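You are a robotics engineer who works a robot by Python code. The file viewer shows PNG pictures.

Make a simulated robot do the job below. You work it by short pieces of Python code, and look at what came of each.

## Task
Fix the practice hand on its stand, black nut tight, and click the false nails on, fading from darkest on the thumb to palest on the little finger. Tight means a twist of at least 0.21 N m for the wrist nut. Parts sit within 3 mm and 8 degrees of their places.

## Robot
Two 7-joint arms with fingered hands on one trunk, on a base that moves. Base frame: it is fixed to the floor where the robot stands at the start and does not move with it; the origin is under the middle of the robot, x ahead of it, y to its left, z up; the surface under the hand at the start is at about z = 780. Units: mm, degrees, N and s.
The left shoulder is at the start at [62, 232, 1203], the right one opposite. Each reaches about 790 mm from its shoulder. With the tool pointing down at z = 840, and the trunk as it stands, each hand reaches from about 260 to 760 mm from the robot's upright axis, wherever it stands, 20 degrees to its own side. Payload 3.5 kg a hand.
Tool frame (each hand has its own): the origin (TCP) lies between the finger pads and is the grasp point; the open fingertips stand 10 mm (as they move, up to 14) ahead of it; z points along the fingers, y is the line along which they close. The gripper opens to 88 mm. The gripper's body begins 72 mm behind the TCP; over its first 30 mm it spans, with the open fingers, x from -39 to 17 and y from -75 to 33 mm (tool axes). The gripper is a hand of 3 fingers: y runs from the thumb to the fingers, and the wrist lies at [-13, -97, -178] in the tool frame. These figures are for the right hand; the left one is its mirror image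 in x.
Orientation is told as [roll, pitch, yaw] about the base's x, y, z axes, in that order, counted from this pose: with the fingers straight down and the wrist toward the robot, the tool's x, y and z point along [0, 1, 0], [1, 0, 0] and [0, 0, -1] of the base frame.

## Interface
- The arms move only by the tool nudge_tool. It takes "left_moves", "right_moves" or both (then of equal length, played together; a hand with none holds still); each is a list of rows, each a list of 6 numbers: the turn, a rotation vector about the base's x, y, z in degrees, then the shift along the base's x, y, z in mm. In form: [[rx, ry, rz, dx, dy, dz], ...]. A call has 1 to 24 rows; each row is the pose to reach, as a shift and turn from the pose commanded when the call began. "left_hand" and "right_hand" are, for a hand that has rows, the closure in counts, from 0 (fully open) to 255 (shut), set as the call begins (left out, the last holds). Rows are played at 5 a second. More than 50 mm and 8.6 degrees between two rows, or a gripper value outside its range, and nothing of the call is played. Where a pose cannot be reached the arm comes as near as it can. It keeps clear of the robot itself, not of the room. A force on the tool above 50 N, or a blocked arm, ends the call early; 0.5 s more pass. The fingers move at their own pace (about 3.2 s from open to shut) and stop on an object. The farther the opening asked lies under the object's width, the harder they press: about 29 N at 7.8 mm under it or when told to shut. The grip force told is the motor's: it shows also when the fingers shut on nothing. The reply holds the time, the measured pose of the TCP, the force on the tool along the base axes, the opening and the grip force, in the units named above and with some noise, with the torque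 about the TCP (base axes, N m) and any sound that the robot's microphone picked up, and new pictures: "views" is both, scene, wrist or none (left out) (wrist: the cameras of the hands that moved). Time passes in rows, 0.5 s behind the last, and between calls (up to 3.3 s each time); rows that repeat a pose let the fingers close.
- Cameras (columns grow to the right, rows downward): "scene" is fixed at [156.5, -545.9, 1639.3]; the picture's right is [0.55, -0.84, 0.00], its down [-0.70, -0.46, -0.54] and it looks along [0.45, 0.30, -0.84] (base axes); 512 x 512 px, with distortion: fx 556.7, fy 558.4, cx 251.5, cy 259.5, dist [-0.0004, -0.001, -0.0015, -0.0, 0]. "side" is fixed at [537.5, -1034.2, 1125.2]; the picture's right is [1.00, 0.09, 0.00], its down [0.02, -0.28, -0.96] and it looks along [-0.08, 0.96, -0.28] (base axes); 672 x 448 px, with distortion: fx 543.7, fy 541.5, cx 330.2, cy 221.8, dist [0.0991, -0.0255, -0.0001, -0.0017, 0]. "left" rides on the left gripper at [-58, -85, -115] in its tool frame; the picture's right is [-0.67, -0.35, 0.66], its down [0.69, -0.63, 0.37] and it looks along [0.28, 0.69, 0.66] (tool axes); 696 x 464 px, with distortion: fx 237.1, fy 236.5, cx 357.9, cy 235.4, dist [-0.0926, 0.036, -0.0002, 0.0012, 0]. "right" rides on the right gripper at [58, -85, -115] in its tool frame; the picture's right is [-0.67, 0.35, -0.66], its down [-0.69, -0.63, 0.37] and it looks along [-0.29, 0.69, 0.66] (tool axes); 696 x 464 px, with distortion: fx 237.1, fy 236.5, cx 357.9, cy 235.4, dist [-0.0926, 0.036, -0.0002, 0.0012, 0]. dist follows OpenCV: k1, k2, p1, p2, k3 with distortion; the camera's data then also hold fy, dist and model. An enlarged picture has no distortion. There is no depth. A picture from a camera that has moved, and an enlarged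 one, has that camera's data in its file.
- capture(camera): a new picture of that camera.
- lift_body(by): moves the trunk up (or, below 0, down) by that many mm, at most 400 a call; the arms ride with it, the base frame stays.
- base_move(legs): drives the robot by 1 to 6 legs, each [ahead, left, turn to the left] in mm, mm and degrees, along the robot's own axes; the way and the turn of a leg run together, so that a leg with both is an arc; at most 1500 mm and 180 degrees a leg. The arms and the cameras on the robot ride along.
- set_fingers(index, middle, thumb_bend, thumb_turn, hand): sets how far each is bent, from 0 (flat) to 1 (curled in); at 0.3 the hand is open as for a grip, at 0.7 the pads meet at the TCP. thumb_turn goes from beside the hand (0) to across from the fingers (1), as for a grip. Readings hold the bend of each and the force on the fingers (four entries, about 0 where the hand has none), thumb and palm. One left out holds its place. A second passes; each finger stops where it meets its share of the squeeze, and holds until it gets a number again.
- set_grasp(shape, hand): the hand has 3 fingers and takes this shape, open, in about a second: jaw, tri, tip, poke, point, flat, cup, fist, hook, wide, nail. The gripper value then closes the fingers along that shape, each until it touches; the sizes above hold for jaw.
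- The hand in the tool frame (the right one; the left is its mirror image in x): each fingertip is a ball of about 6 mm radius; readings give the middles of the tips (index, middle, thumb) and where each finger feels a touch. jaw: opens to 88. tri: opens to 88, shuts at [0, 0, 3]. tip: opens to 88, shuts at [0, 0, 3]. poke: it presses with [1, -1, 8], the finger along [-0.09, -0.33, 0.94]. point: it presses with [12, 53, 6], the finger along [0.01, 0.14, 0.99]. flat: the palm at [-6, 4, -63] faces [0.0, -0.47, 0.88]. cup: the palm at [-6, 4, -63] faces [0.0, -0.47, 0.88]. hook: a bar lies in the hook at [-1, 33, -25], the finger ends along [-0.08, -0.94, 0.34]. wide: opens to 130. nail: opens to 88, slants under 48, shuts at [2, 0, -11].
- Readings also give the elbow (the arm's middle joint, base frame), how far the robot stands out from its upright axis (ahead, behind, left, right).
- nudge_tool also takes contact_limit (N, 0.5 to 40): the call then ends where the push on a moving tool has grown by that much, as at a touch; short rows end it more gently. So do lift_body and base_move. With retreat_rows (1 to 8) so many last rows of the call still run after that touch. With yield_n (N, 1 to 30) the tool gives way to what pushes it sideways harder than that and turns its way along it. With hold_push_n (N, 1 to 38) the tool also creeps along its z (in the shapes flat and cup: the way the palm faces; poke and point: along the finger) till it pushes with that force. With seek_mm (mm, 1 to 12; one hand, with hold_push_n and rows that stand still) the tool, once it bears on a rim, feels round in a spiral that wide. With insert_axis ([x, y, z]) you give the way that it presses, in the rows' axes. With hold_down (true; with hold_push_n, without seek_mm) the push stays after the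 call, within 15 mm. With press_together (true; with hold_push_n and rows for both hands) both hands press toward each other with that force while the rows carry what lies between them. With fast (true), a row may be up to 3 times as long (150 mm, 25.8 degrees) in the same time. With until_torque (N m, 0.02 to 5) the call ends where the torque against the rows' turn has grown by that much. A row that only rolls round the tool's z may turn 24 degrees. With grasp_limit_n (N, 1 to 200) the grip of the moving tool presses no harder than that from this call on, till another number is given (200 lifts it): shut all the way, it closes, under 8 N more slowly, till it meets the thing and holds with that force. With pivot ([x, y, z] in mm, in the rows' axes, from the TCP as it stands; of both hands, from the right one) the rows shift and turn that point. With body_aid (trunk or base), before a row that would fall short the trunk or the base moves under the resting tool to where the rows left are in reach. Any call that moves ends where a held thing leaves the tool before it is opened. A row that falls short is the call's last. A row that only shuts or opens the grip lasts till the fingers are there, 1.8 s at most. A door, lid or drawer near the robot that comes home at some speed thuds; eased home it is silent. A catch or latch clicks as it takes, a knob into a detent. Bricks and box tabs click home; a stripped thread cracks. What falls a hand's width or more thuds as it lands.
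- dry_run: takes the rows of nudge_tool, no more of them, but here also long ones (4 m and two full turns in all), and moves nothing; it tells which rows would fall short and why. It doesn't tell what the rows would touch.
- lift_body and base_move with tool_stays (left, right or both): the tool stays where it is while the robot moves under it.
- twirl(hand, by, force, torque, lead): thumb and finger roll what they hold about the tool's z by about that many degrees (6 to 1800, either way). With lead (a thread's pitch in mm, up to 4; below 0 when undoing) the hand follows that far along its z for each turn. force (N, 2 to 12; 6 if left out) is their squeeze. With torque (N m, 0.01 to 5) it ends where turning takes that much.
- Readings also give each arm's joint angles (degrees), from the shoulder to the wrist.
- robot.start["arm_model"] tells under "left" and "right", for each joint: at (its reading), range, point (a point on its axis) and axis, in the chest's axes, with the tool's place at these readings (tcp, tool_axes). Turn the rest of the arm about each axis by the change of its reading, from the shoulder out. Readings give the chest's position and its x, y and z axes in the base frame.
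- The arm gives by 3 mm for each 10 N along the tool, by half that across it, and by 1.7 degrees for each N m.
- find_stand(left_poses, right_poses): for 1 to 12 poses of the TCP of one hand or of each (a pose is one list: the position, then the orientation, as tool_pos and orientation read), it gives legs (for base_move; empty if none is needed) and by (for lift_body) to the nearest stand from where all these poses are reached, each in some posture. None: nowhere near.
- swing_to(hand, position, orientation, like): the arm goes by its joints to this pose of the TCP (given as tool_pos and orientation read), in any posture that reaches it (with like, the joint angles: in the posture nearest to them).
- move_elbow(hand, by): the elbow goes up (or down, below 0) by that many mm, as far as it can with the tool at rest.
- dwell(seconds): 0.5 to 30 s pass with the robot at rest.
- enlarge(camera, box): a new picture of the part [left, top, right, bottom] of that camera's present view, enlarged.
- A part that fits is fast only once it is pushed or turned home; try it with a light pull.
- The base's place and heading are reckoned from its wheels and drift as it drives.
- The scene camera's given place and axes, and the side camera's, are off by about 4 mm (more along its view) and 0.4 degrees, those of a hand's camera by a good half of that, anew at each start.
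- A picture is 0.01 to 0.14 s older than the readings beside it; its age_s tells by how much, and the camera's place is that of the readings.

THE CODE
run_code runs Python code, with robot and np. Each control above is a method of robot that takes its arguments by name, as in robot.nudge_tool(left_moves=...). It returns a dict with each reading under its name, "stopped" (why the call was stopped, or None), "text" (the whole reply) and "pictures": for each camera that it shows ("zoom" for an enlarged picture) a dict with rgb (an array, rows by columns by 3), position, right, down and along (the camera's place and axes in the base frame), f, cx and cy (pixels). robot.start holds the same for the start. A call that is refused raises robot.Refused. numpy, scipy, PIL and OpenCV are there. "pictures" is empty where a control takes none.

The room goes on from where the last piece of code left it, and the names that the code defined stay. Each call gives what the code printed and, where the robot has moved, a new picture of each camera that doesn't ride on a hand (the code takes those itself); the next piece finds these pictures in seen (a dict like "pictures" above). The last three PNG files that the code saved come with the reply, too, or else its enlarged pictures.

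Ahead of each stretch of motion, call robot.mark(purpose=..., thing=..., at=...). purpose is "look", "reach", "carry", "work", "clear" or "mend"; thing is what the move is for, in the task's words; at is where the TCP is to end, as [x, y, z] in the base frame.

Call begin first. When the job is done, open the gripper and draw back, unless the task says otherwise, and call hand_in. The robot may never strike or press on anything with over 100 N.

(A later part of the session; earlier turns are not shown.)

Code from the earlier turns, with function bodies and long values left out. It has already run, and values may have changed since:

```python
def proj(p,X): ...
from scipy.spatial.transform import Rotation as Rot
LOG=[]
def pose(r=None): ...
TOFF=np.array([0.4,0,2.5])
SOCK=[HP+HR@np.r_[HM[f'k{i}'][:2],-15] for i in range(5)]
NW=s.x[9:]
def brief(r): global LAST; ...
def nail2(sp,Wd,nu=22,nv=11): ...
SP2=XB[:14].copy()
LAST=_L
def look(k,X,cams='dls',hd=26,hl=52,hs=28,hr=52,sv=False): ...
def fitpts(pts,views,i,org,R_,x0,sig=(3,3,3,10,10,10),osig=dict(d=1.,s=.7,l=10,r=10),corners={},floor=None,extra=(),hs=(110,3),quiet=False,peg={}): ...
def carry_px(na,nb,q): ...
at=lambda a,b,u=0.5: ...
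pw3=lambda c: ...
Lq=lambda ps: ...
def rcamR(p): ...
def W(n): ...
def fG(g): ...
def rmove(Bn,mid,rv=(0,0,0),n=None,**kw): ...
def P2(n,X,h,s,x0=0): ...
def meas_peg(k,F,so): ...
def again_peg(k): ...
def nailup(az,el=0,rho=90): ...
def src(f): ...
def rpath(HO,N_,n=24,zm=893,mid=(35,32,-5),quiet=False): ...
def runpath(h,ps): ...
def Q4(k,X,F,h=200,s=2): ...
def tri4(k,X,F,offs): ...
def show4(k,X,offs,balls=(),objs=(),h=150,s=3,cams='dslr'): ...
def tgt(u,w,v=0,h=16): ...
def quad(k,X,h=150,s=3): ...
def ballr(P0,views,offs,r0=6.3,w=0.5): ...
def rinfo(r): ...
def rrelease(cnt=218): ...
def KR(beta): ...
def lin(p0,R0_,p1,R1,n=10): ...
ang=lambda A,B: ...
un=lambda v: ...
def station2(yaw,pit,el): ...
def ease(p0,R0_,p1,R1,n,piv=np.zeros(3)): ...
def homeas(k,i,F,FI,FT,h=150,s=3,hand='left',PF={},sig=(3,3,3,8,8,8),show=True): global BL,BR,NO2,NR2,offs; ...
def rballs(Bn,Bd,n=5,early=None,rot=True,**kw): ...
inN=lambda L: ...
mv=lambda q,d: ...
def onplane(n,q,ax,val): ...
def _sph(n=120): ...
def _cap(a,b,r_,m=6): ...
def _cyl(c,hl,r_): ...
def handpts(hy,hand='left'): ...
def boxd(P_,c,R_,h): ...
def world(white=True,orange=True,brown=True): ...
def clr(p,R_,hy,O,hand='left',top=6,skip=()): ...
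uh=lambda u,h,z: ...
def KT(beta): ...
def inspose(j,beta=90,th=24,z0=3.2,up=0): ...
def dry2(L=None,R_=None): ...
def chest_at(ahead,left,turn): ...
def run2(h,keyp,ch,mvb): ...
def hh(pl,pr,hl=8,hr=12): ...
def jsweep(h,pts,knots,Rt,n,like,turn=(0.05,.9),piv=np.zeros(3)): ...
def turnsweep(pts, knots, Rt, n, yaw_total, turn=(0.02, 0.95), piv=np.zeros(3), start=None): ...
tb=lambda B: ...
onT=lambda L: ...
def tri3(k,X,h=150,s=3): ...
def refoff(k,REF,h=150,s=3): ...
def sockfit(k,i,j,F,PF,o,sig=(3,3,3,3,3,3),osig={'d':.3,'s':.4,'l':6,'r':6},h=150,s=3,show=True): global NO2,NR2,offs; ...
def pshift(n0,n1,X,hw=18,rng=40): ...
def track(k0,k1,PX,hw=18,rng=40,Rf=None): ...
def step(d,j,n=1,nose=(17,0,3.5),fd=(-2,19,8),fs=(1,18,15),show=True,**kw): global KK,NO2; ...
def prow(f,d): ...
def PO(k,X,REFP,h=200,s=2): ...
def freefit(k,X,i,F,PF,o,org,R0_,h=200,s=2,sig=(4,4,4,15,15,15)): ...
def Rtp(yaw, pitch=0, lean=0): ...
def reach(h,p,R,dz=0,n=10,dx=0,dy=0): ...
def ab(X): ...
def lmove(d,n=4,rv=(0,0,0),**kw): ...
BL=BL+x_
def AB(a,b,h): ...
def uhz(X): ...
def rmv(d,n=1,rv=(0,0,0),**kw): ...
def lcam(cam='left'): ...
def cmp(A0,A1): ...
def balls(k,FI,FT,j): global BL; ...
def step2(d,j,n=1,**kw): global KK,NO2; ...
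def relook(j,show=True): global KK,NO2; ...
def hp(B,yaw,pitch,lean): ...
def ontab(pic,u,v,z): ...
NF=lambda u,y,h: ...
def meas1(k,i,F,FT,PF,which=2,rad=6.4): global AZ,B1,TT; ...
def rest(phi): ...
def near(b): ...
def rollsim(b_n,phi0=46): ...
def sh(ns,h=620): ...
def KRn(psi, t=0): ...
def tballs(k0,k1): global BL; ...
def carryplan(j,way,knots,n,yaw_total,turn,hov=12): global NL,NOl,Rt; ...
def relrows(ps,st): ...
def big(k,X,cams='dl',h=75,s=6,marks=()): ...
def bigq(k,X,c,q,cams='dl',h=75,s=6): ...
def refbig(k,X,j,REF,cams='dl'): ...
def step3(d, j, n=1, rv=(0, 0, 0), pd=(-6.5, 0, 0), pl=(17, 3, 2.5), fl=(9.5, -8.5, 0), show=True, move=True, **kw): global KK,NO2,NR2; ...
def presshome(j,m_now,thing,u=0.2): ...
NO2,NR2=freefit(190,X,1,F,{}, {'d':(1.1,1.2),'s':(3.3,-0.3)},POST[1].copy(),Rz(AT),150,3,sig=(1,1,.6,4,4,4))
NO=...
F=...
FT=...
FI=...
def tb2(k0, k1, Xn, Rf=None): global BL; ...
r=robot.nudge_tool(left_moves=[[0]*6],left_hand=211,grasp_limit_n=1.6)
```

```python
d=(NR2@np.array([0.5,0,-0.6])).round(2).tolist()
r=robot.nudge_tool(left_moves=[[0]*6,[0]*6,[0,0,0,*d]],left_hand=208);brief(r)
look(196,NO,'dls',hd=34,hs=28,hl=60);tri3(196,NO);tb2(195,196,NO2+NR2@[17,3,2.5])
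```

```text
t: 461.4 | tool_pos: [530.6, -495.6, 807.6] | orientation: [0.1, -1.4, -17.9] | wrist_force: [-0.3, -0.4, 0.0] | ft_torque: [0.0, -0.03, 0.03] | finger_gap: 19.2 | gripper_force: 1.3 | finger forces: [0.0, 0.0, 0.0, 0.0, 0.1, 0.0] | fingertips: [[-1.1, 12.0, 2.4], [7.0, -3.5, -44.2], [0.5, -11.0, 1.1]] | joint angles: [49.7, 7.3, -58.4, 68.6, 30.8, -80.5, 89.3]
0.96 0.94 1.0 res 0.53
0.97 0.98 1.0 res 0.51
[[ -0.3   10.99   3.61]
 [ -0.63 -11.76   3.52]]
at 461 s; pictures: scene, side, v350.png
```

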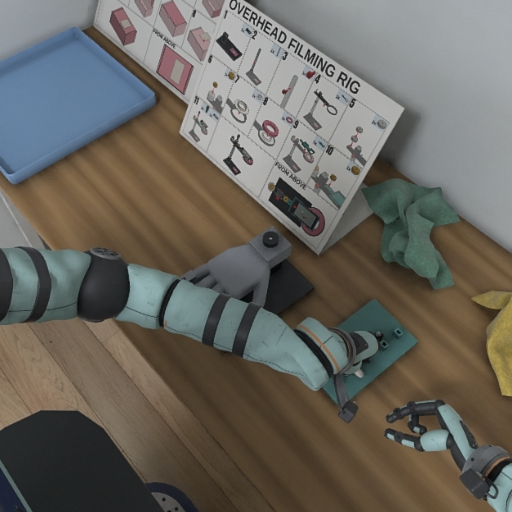

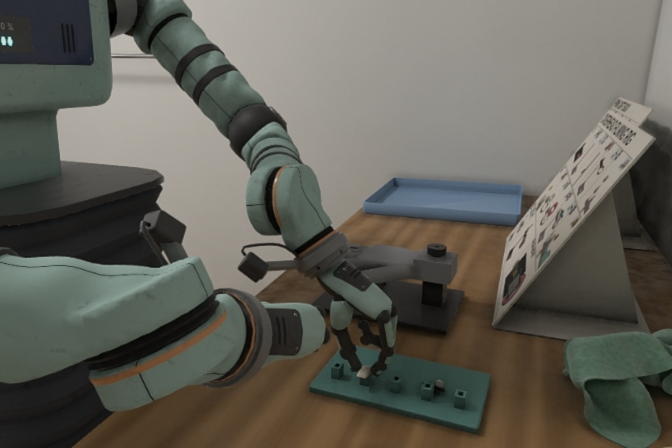

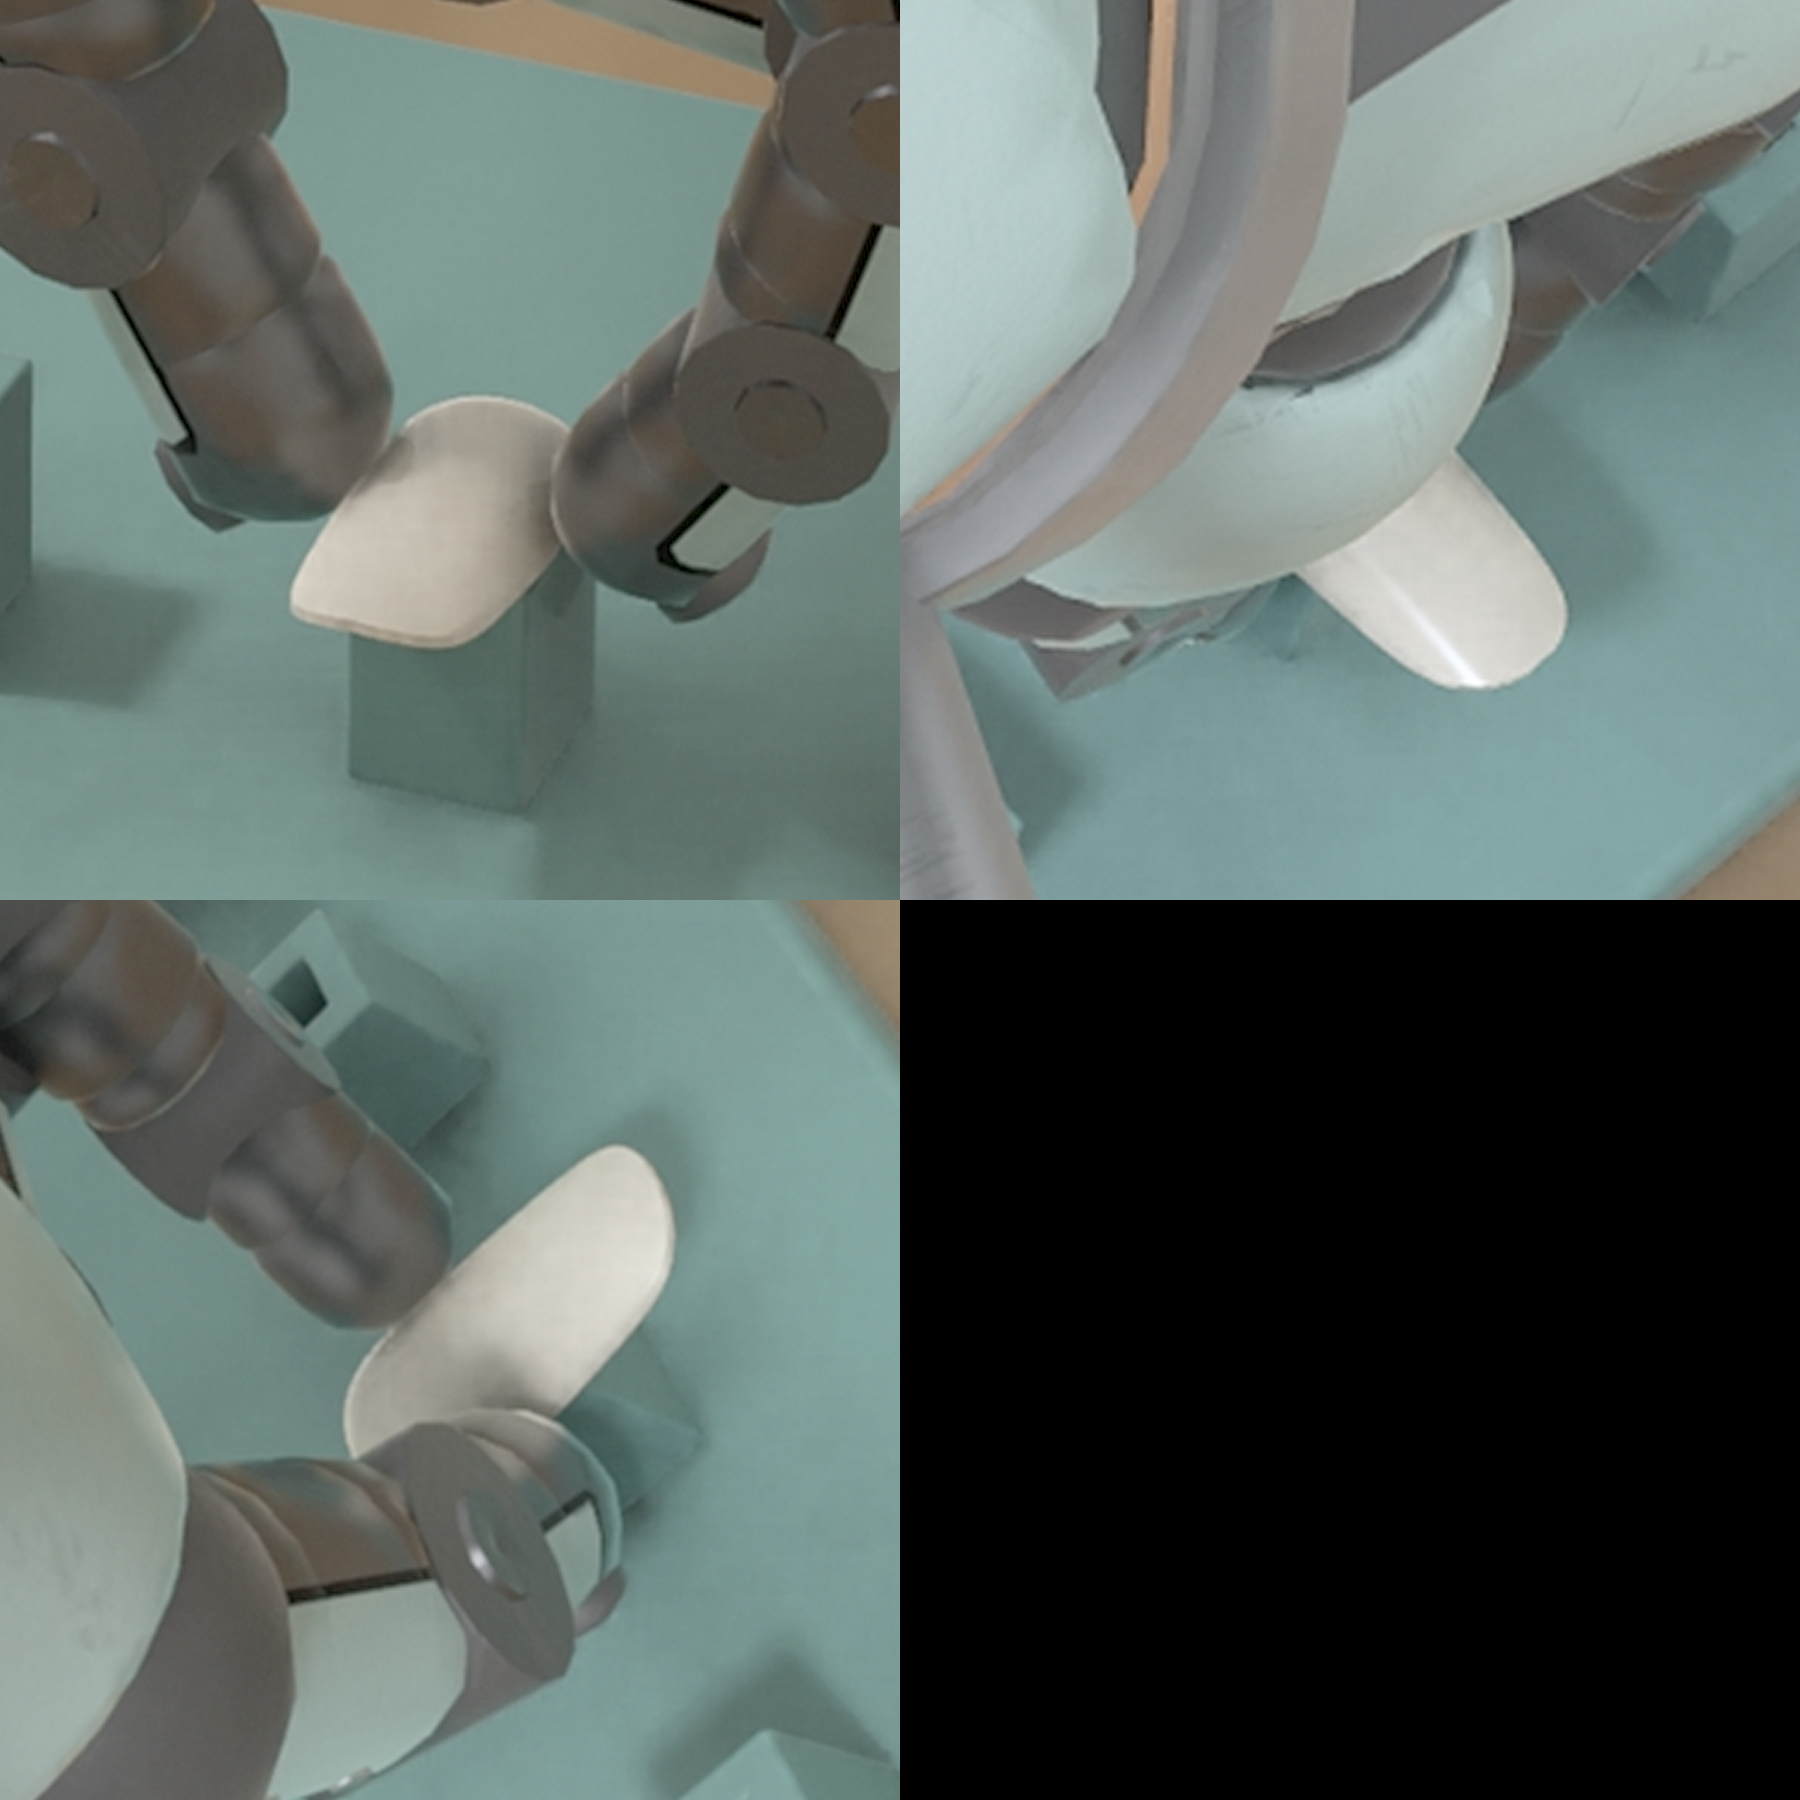

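```python
import inspect, time
look(197,NO,'dls',hd=34,hs=28,hl=60)
tri3(197,NO)
```

```text
at 461 s; pictures: v351.png
```

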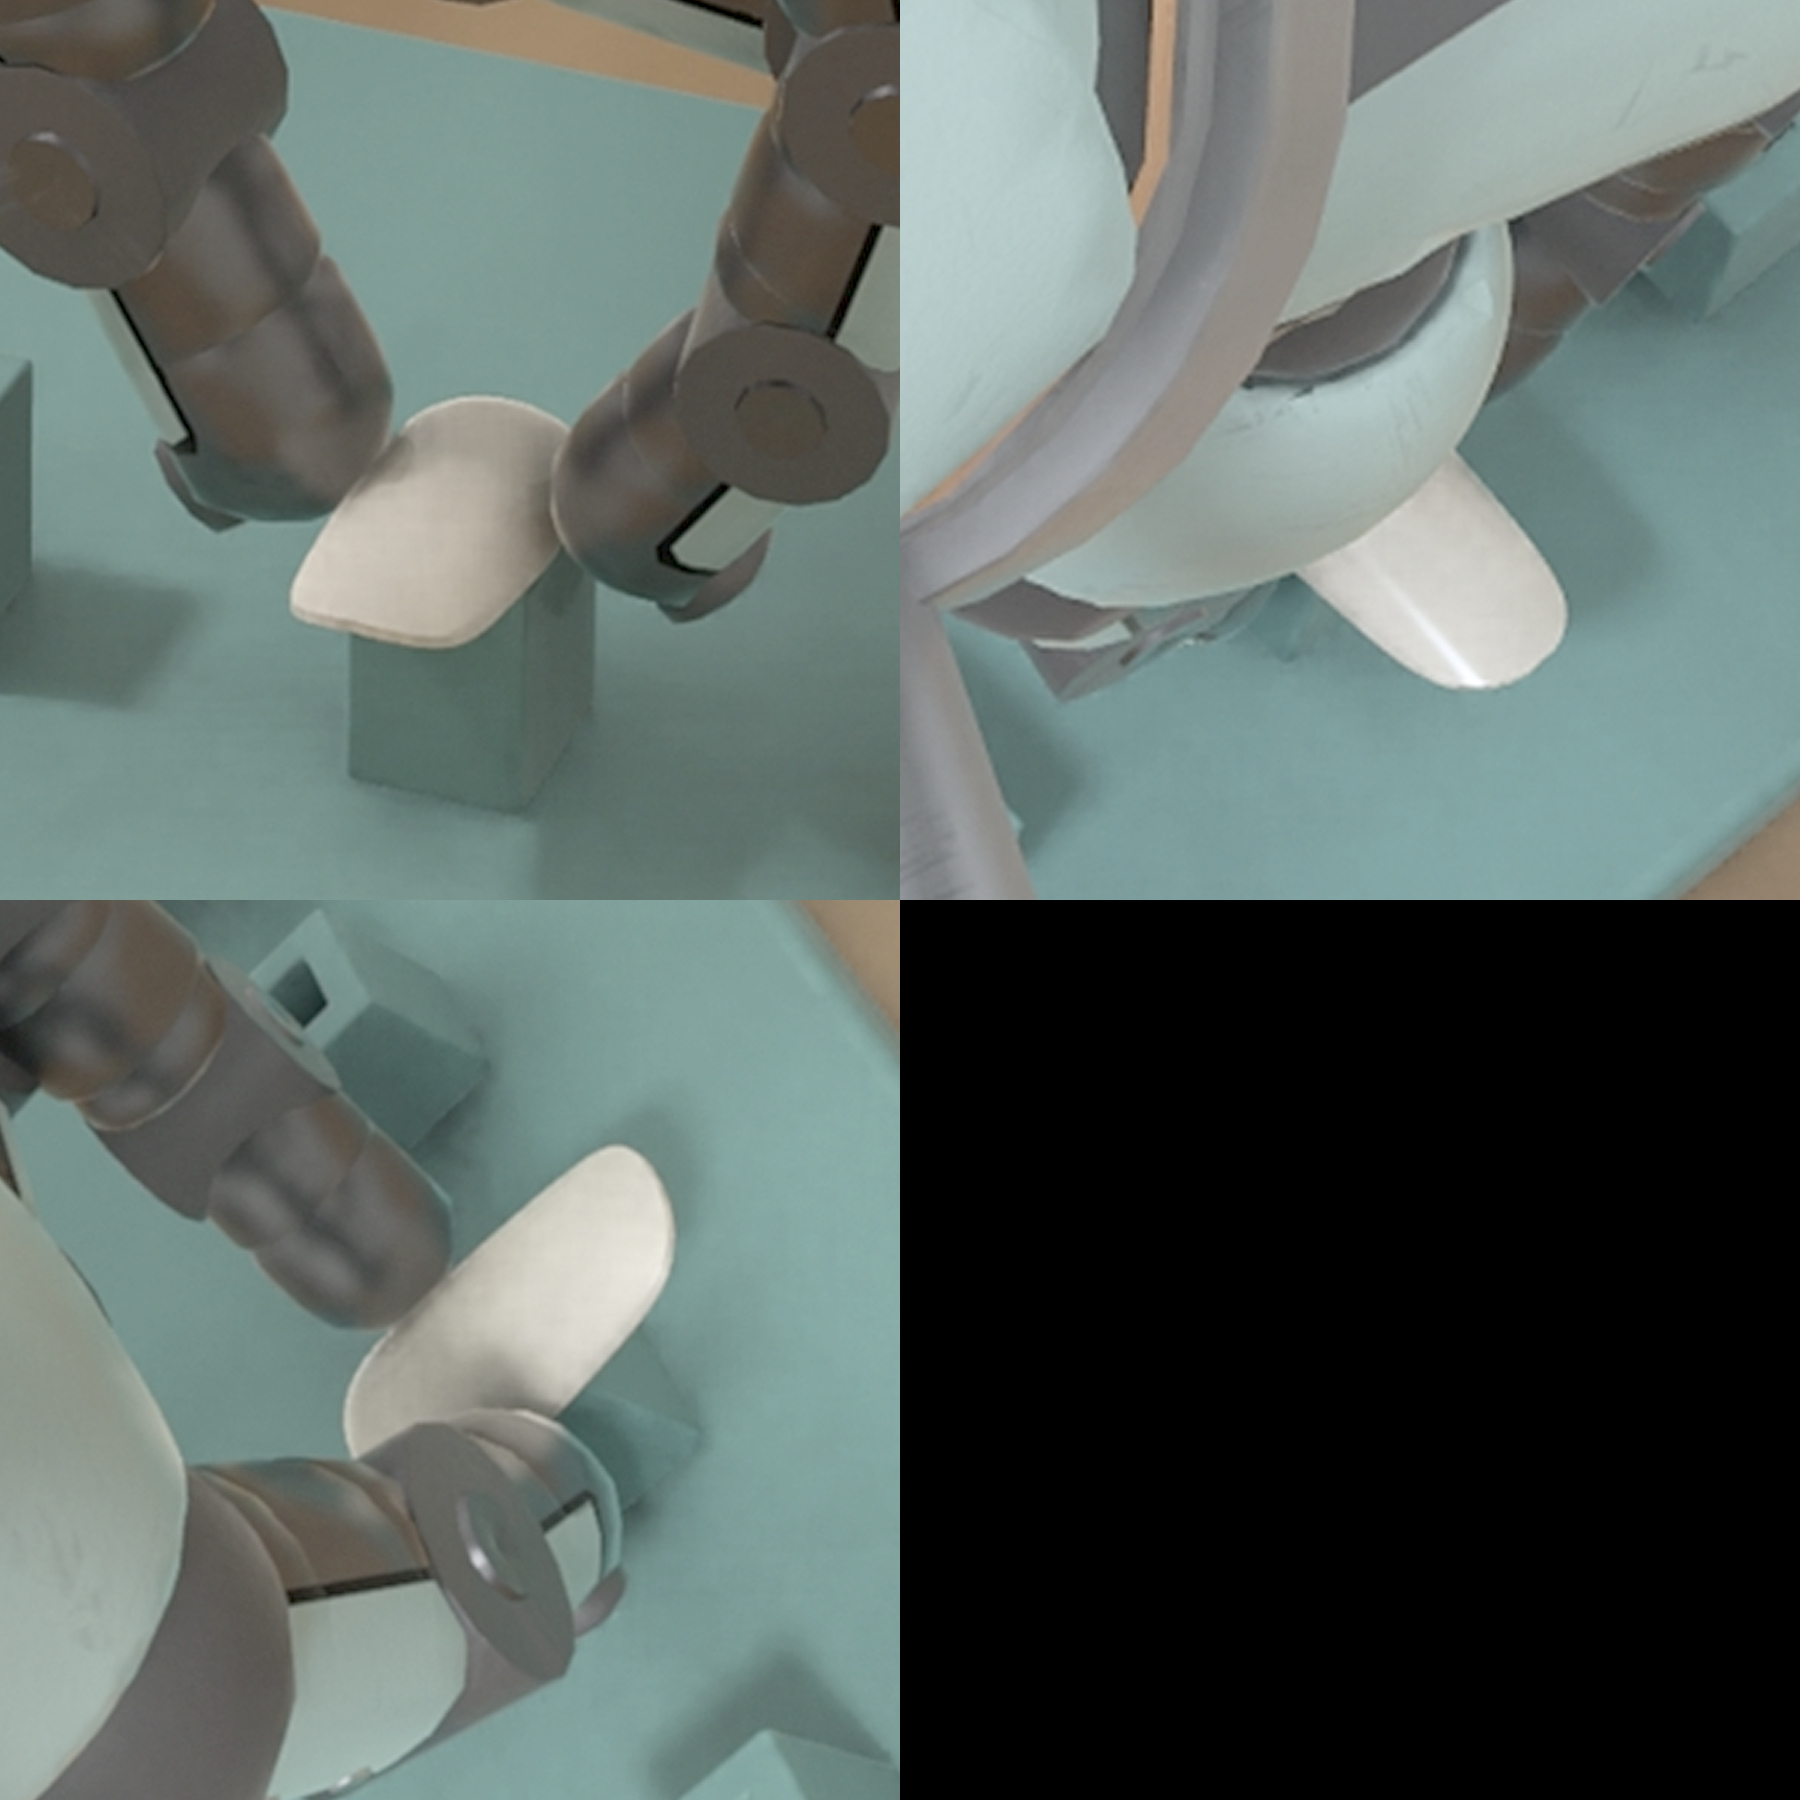

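```python
print(NW, TOFF)
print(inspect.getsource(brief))
print(type(LOG),len(LOG))
for r in LOG[-22:]:
    try:
        ft=np.array(r['left_fingertips'])
        print(r['t'],r['left_tool_pos'],r['left_finger_gap'],r['left_gripper_force'],r['left_bend'],r['left_finger forces'],ft[0],ft[2],round(np.linalg.norm(ft[0]-ft[2]),1))
    except Exception as e: print(e, type(r))
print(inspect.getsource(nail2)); print(SP2)
```

```text
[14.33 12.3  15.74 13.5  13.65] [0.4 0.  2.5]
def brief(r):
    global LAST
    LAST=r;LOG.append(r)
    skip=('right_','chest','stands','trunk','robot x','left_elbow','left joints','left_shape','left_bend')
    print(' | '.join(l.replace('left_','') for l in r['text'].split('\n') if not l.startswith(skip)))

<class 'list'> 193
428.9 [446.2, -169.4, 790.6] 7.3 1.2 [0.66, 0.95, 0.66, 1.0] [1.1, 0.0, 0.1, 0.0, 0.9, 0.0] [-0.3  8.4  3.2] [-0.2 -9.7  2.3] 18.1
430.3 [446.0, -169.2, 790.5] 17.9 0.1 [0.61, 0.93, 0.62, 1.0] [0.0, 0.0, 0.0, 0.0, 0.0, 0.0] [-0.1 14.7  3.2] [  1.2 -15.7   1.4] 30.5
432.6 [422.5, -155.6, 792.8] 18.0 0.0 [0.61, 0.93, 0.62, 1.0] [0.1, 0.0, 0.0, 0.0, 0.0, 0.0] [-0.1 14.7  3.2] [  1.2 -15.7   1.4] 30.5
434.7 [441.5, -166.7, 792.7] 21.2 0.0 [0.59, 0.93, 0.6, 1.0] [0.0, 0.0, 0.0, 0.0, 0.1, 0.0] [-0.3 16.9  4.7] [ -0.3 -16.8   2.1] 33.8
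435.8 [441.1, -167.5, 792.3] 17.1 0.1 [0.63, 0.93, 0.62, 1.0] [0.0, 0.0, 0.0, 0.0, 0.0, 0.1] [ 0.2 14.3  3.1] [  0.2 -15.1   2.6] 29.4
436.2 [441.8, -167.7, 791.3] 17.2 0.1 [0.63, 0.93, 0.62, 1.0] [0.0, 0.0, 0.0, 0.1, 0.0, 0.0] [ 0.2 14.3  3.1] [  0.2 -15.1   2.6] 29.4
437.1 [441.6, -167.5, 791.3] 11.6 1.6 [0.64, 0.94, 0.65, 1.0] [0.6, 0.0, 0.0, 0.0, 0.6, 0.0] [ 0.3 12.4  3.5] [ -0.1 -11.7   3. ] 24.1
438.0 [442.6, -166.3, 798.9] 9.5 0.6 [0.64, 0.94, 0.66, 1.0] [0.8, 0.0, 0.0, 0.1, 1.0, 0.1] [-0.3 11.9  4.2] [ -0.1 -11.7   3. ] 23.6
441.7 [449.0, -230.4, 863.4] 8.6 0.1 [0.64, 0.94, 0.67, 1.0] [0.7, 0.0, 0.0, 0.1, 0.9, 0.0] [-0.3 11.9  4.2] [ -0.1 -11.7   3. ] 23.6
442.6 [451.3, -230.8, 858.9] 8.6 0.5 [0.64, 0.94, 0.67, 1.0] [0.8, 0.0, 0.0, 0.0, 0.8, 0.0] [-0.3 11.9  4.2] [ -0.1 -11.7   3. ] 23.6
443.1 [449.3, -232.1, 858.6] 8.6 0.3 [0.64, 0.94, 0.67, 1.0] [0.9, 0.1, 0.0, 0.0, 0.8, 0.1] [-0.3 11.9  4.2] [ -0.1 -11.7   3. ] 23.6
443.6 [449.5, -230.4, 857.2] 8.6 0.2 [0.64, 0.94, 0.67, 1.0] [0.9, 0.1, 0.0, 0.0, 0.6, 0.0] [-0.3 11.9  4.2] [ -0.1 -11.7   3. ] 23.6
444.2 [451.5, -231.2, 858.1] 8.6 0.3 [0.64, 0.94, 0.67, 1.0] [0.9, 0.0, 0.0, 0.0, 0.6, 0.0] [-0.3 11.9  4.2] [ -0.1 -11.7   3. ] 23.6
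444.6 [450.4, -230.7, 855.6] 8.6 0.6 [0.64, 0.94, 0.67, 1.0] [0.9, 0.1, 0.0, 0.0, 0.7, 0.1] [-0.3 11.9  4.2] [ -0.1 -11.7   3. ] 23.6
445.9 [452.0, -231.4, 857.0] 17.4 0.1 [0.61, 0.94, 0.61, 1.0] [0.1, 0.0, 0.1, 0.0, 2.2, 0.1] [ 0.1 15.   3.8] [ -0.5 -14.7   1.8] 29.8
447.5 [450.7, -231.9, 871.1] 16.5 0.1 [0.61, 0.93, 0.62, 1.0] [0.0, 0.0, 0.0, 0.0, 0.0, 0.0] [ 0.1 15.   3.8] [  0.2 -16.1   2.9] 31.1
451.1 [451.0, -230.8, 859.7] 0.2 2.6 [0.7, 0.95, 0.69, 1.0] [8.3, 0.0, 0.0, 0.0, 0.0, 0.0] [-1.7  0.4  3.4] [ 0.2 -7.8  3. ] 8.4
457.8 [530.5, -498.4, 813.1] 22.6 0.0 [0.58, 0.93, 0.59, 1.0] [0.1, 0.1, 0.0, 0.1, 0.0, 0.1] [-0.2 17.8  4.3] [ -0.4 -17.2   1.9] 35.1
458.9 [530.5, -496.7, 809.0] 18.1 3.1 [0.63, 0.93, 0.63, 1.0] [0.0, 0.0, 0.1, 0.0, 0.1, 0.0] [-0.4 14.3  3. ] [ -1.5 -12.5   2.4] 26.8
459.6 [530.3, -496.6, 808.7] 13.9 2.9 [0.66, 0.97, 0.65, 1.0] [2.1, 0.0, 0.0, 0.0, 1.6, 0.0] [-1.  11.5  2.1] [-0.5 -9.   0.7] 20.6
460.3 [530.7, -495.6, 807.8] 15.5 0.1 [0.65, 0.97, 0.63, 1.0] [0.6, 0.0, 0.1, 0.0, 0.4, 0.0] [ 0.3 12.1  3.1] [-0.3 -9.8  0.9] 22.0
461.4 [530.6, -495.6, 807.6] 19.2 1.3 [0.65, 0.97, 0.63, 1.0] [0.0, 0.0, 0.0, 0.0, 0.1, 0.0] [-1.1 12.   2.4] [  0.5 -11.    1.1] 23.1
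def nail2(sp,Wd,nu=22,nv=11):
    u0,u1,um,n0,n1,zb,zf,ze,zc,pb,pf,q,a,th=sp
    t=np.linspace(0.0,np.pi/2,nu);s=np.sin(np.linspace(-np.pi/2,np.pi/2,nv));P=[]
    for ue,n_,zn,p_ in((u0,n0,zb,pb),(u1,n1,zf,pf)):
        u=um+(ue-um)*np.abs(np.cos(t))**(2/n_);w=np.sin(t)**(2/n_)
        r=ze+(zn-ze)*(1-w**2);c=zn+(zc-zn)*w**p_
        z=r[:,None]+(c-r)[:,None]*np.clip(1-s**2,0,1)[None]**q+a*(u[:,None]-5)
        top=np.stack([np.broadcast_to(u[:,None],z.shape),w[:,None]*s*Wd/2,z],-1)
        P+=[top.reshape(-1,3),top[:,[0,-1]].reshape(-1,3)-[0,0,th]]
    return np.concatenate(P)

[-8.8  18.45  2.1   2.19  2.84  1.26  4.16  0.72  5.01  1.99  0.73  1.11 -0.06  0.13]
at 461 s; pictures: none, as the robot has not moved
```

```python
robot.mark(purpose='reach',thing='palest false nail',at=(pose(LAST)[0]+NR2@[0.6,0,-1.3]).round(1).tolist())
r=lmove(NR2@np.array([0.6,0,-1.3]),1)
look(198,NO,'dls',hd=34,hs=28,hl=60)
tb2(197,198,NO2+NR2@[16,0,3.5])
big(198,NO,'dl',90,5)
```

```text
t: 462.0 | tool_pos: [529.7, -495.6, 804.1] | orientation: [0.1, -1.4, -17.9] | wrist_force: [0.6, 0.0, 0.2] | ft_torque: [0.01, 0.03, -0.01] | finger_gap: 16.7 | gripper_force: 0.0 | finger forces: [0.0, 0.0, 0.0, 0.0, 0.0, 0.0] | fingertips: [[-1.2, 14.3, 2.6], [6.8, -3.1, -39.4], [0.2, -14.1, 2.5]] | joint angles: [49.8, 6.9, -58.6, 67.9, 30.5, -79.9, 89.4] | stopped in row 1 (left hand): the held thing left the tool; the commanded pose is now the measured one
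0.93 0.92 0.99 res 0.57
0.93 0.84 0.99 res 1.59
[[  1.49  12.45   0.64]
 [  1.35 -15.37   0.64]]
at 462 s; pictures: scene, side, v352.png
```

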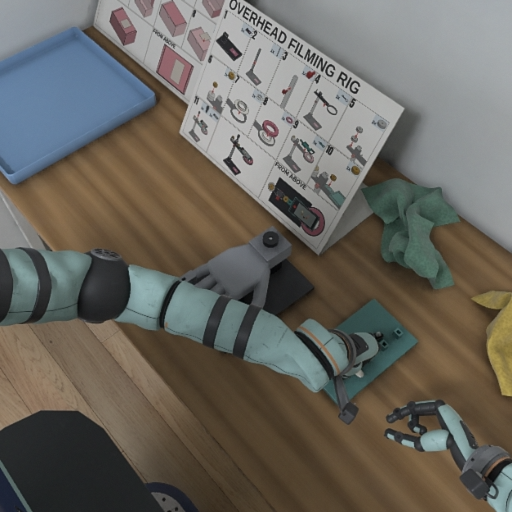

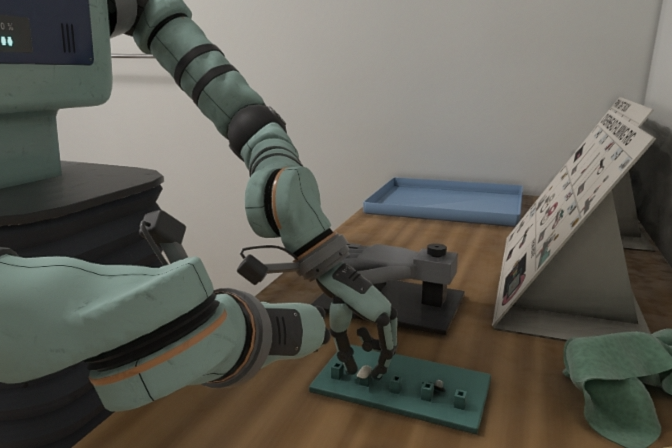

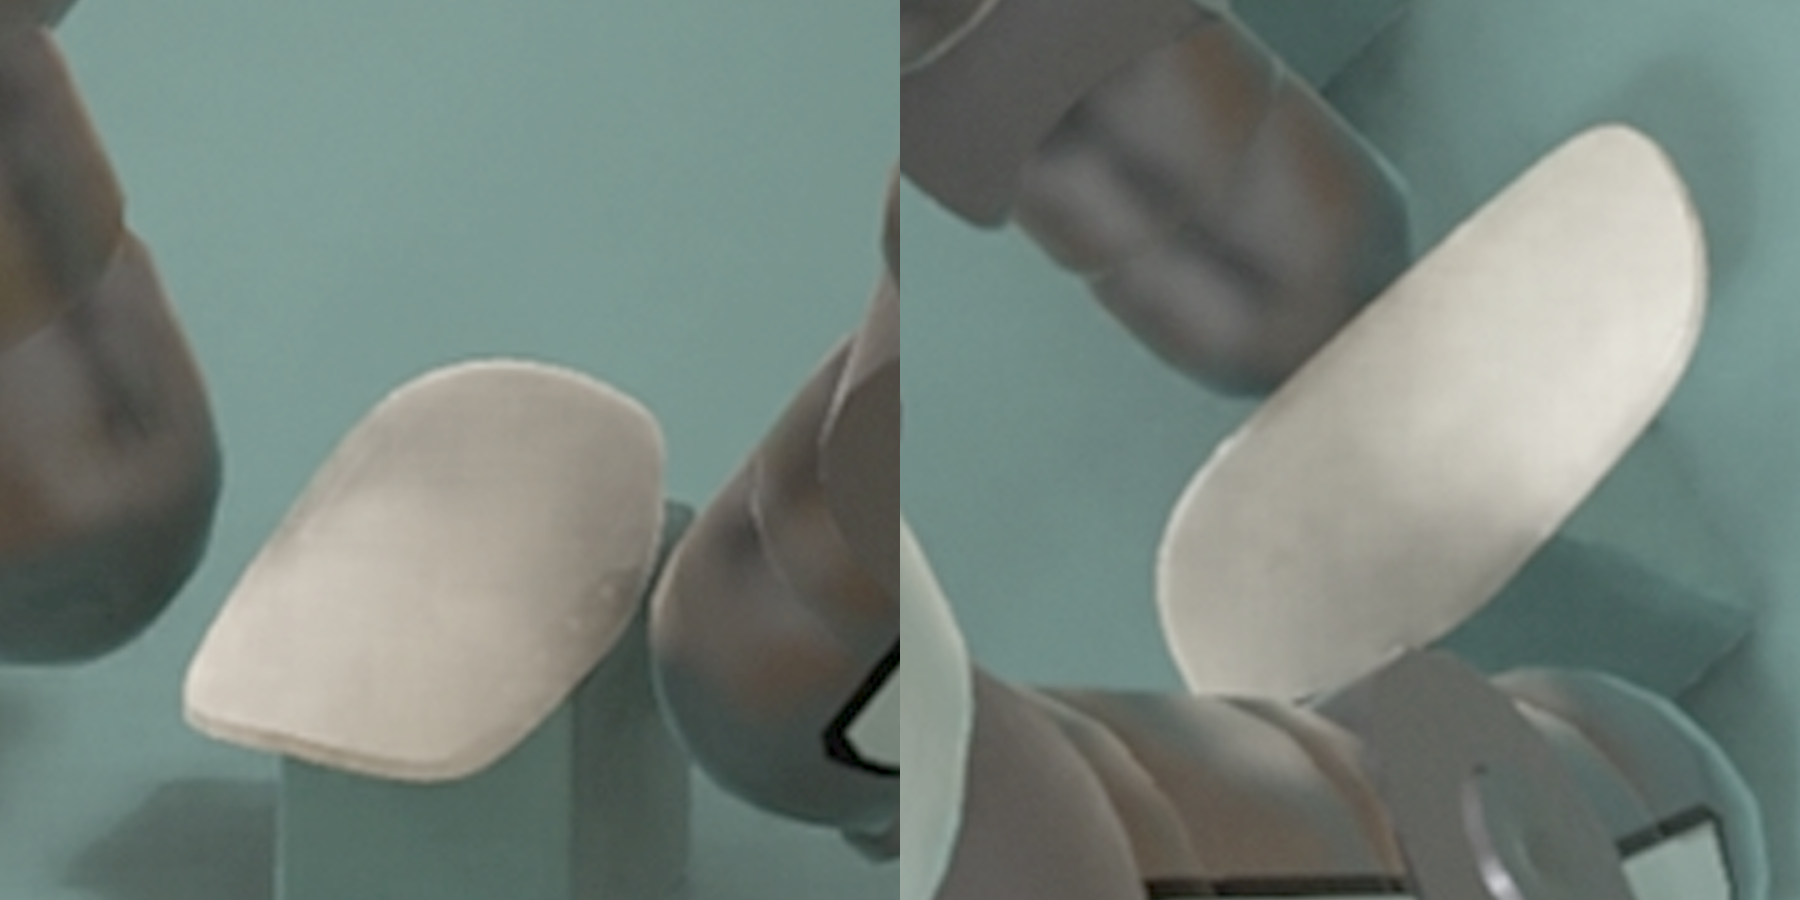

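```python
r=lmove(NR2@np.array([-0.7,1.1,1.3]),1)
look(199,NO,'dls',hd=34,hs=28,hl=60)
tb2(198,199,NO2+NR2@[16,0,3.5])
big(199,NO,'dl',150,3)
```

```text
t: 462.6 | tool_pos: [531.4, -497.7, 807.7] | orientation: [0.1, -1.4, -17.9] | wrist_force: [0.8, -0.6, 0.1] | ft_torque: [0.02, -0.01, -0.01] | finger_gap: 17.2 | gripper_force: 0.0 | finger forces: [0.0, 0.0, 0.0, 0.0, 0.0, 0.0] | fingertips: [[-1.2, 14.3, 2.6], [6.8, -3.1, -39.4], [-0.2, -15.6, 2.9]] | joint angles: [49.9, 7.0, -58.4, 68.1, 30.7, -80.2, 89.2]
0.99 0.94 0.99 res 0.14
0.96 0.98 0.99 res 0.31
[[  1.17  13.4    2.52]
 [  1.03 -14.74   2.67]]
at 463 s; pictures: scene, side, v353.png
```

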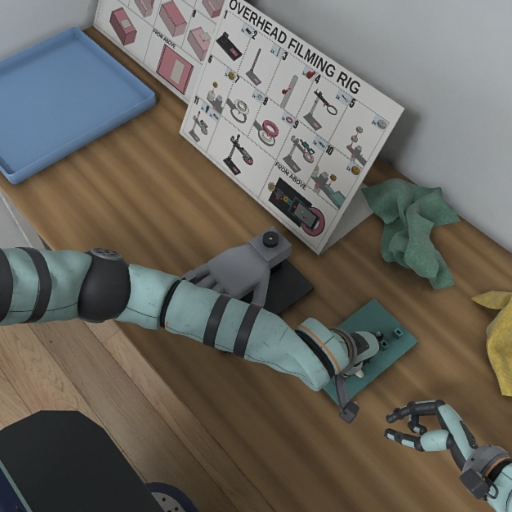

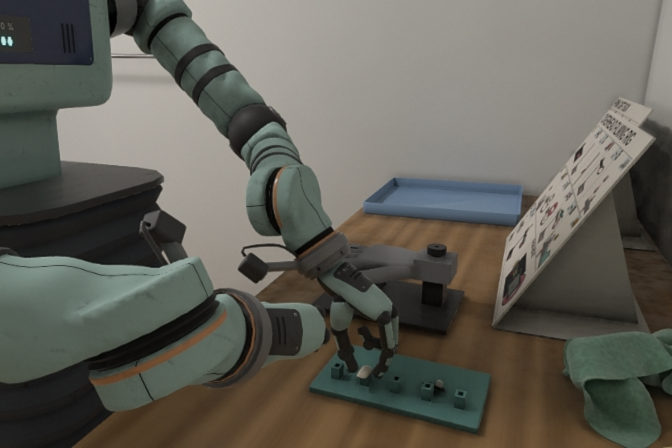

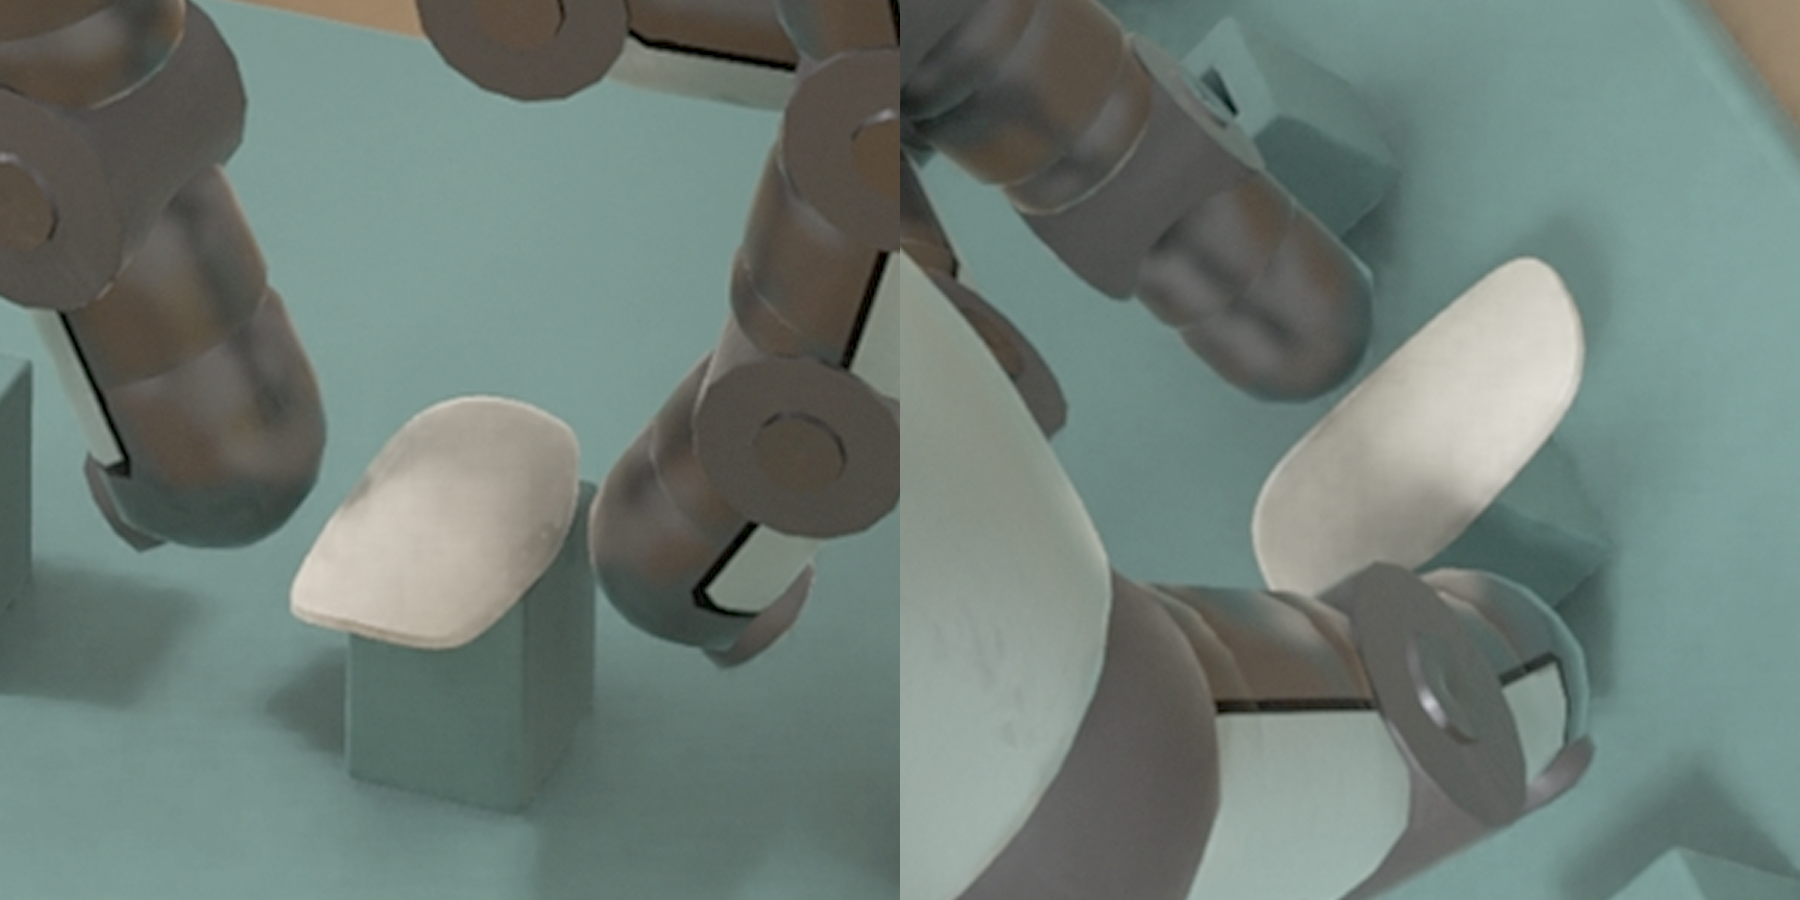

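```python
r=robot.nudge_tool(left_moves=[[0]*6]*2,left_hand=226,grasp_limit_n=1.6);brief(r)
look(200,NO,'dls',hd=34,hs=28,hl=60)
tb2(199,200,NO2+NR2@[16,0,3.5])
big(200,NO,'dl',150,3)
```

```text
t: 464.2 | tool_pos: [531.1, -497.7, 807.7] | orientation: [0.1, -1.4, -17.9] | wrist_force: [-0.6, 0.1, 1.0] | mean force: [-0.16, -0.08, -0.16] | ft_torque: [0.01, -0.03, 0.03] | finger_gap: 12.3 | gripper_force: 1.7 | finger forces: [0.5, 0.0, 0.0, 0.0, 1.1, 0.0] | fingertips: [[-0.6, 13.0, 3.1], [7.3, -3.5, -41.0], [0.2, -9.7, 2.1]] | touch: [[-0.7, 6.6, 4.6], -, [-1.2, -3.4, 1.9]] | joint angles: [49.9, 7.0, -58.4, 68.1, 30.7, -80.2, 89.2]
0.98 0.95 0.94 res 2.83
0.96 0.94 0.94 res 2.89
[[  0.59  11.43   1.61]
 [  0.95 -10.36   2.52]]
at 464 s; pictures: scene, side, v354.png
```

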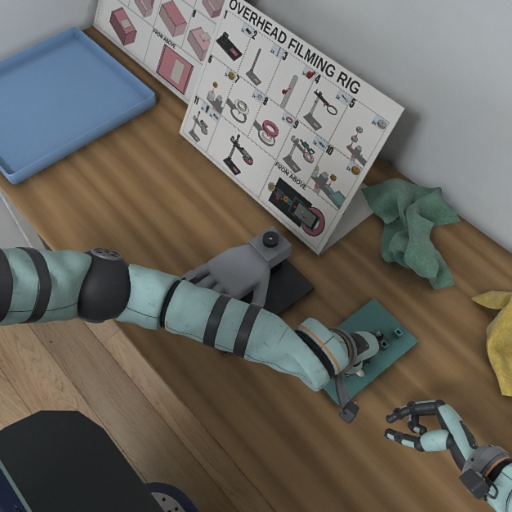

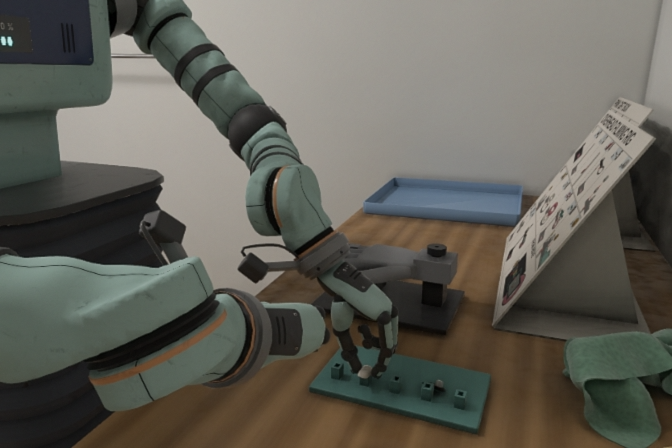

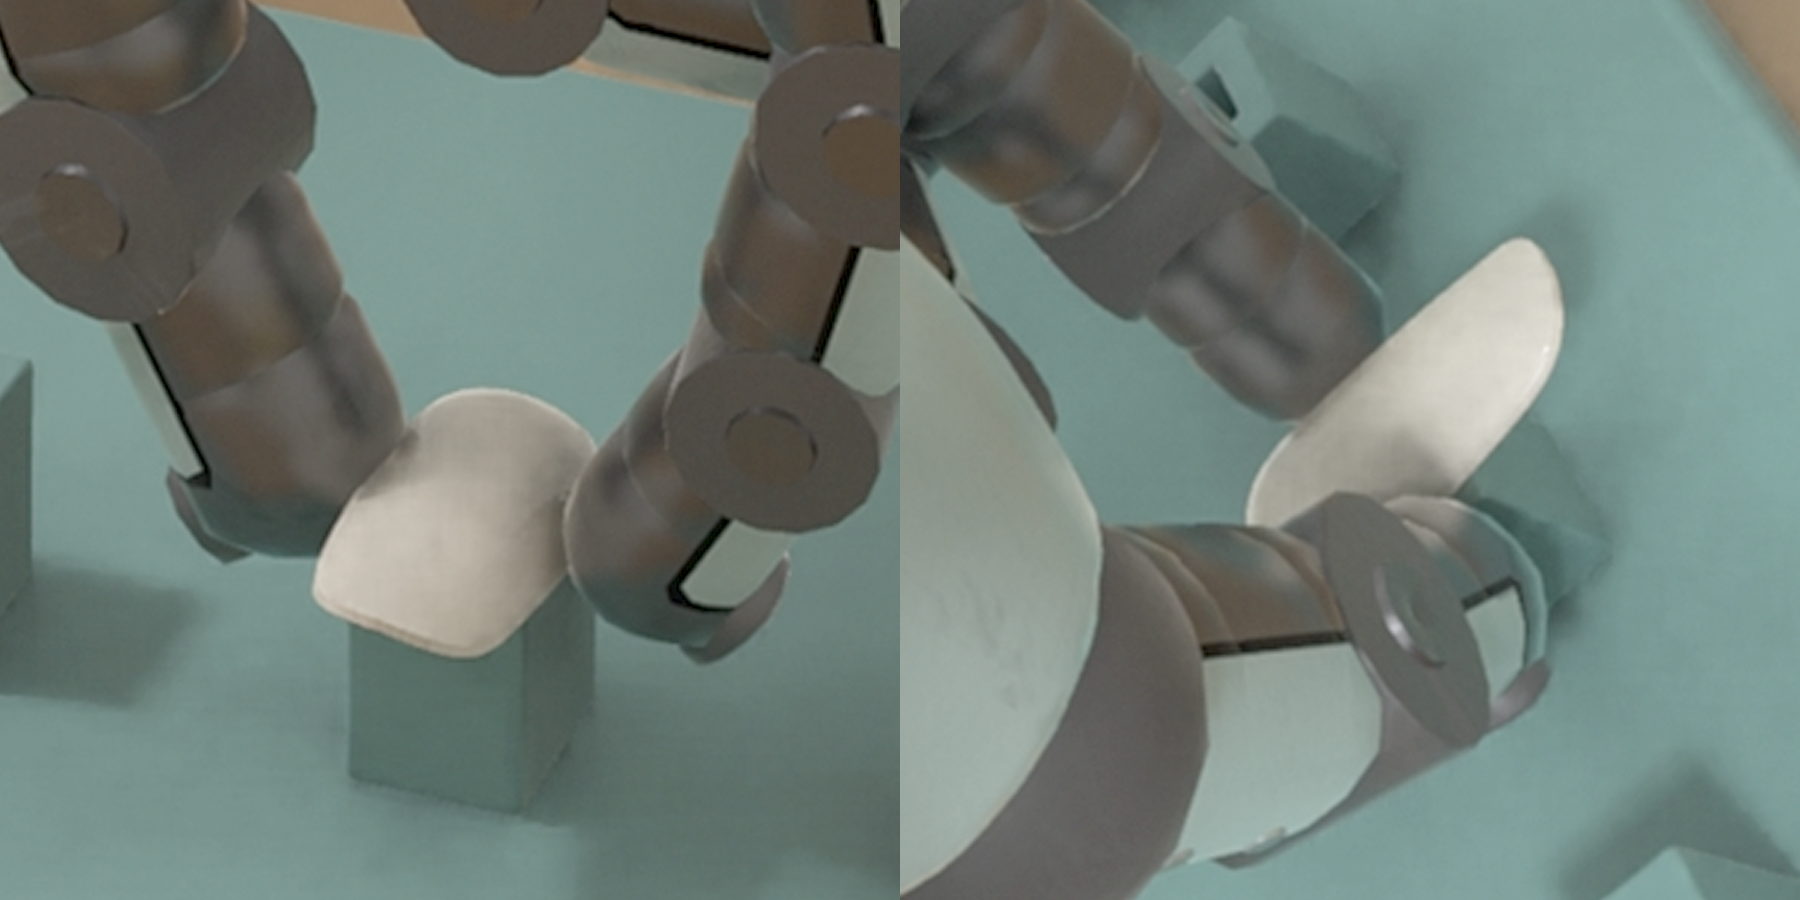

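```python
robot.mark(purpose='carry',thing='palest false nail',at=(SOCK[4]+[0,0,9]).round(1).tolist())
rows=[np.r_[0,0,0,NR2@np.array(d)].round(2).tolist() for d in [(0,-0.6,0.5),(0,-0.8,2.5),(0,-0.8,5.5),(0,-0.8,9)]]
r=robot.nudge_tool(left_moves=rows);brief(r)
look(201,NO+[0,0,5],'dls',hd=34,hs=28,hl=60)
tri3(201,NO+[0,0,5])
```

```text
t: 465.4 | tool_pos: [530.0, -495.8, 817.1] | orientation: [0.1, -1.4, -17.9] | wrist_force: [-0.3, 0.9, -0.4] | ft_torque: [0.03, 0.02, 0.05] | finger_gap: 12.0 | gripper_force: 1.3 | finger forces: [0.8, 0.1, 0.0, 0.0, 0.8, 0.1] | fingertips: [[-0.6, 13.0, 3.1], [6.6, -2.8, -42.0], [-0.1, -9.3, 1.9]] | touch: [[-0.6, 7.9, 4.9], -, [-1.2, -4.0, 2.3]] | joint angles: [49.7, 7.4, -57.5, 70.1, 31.5, -82.3, 89.3]
at 465 s; pictures: scene, side, v355.png
```

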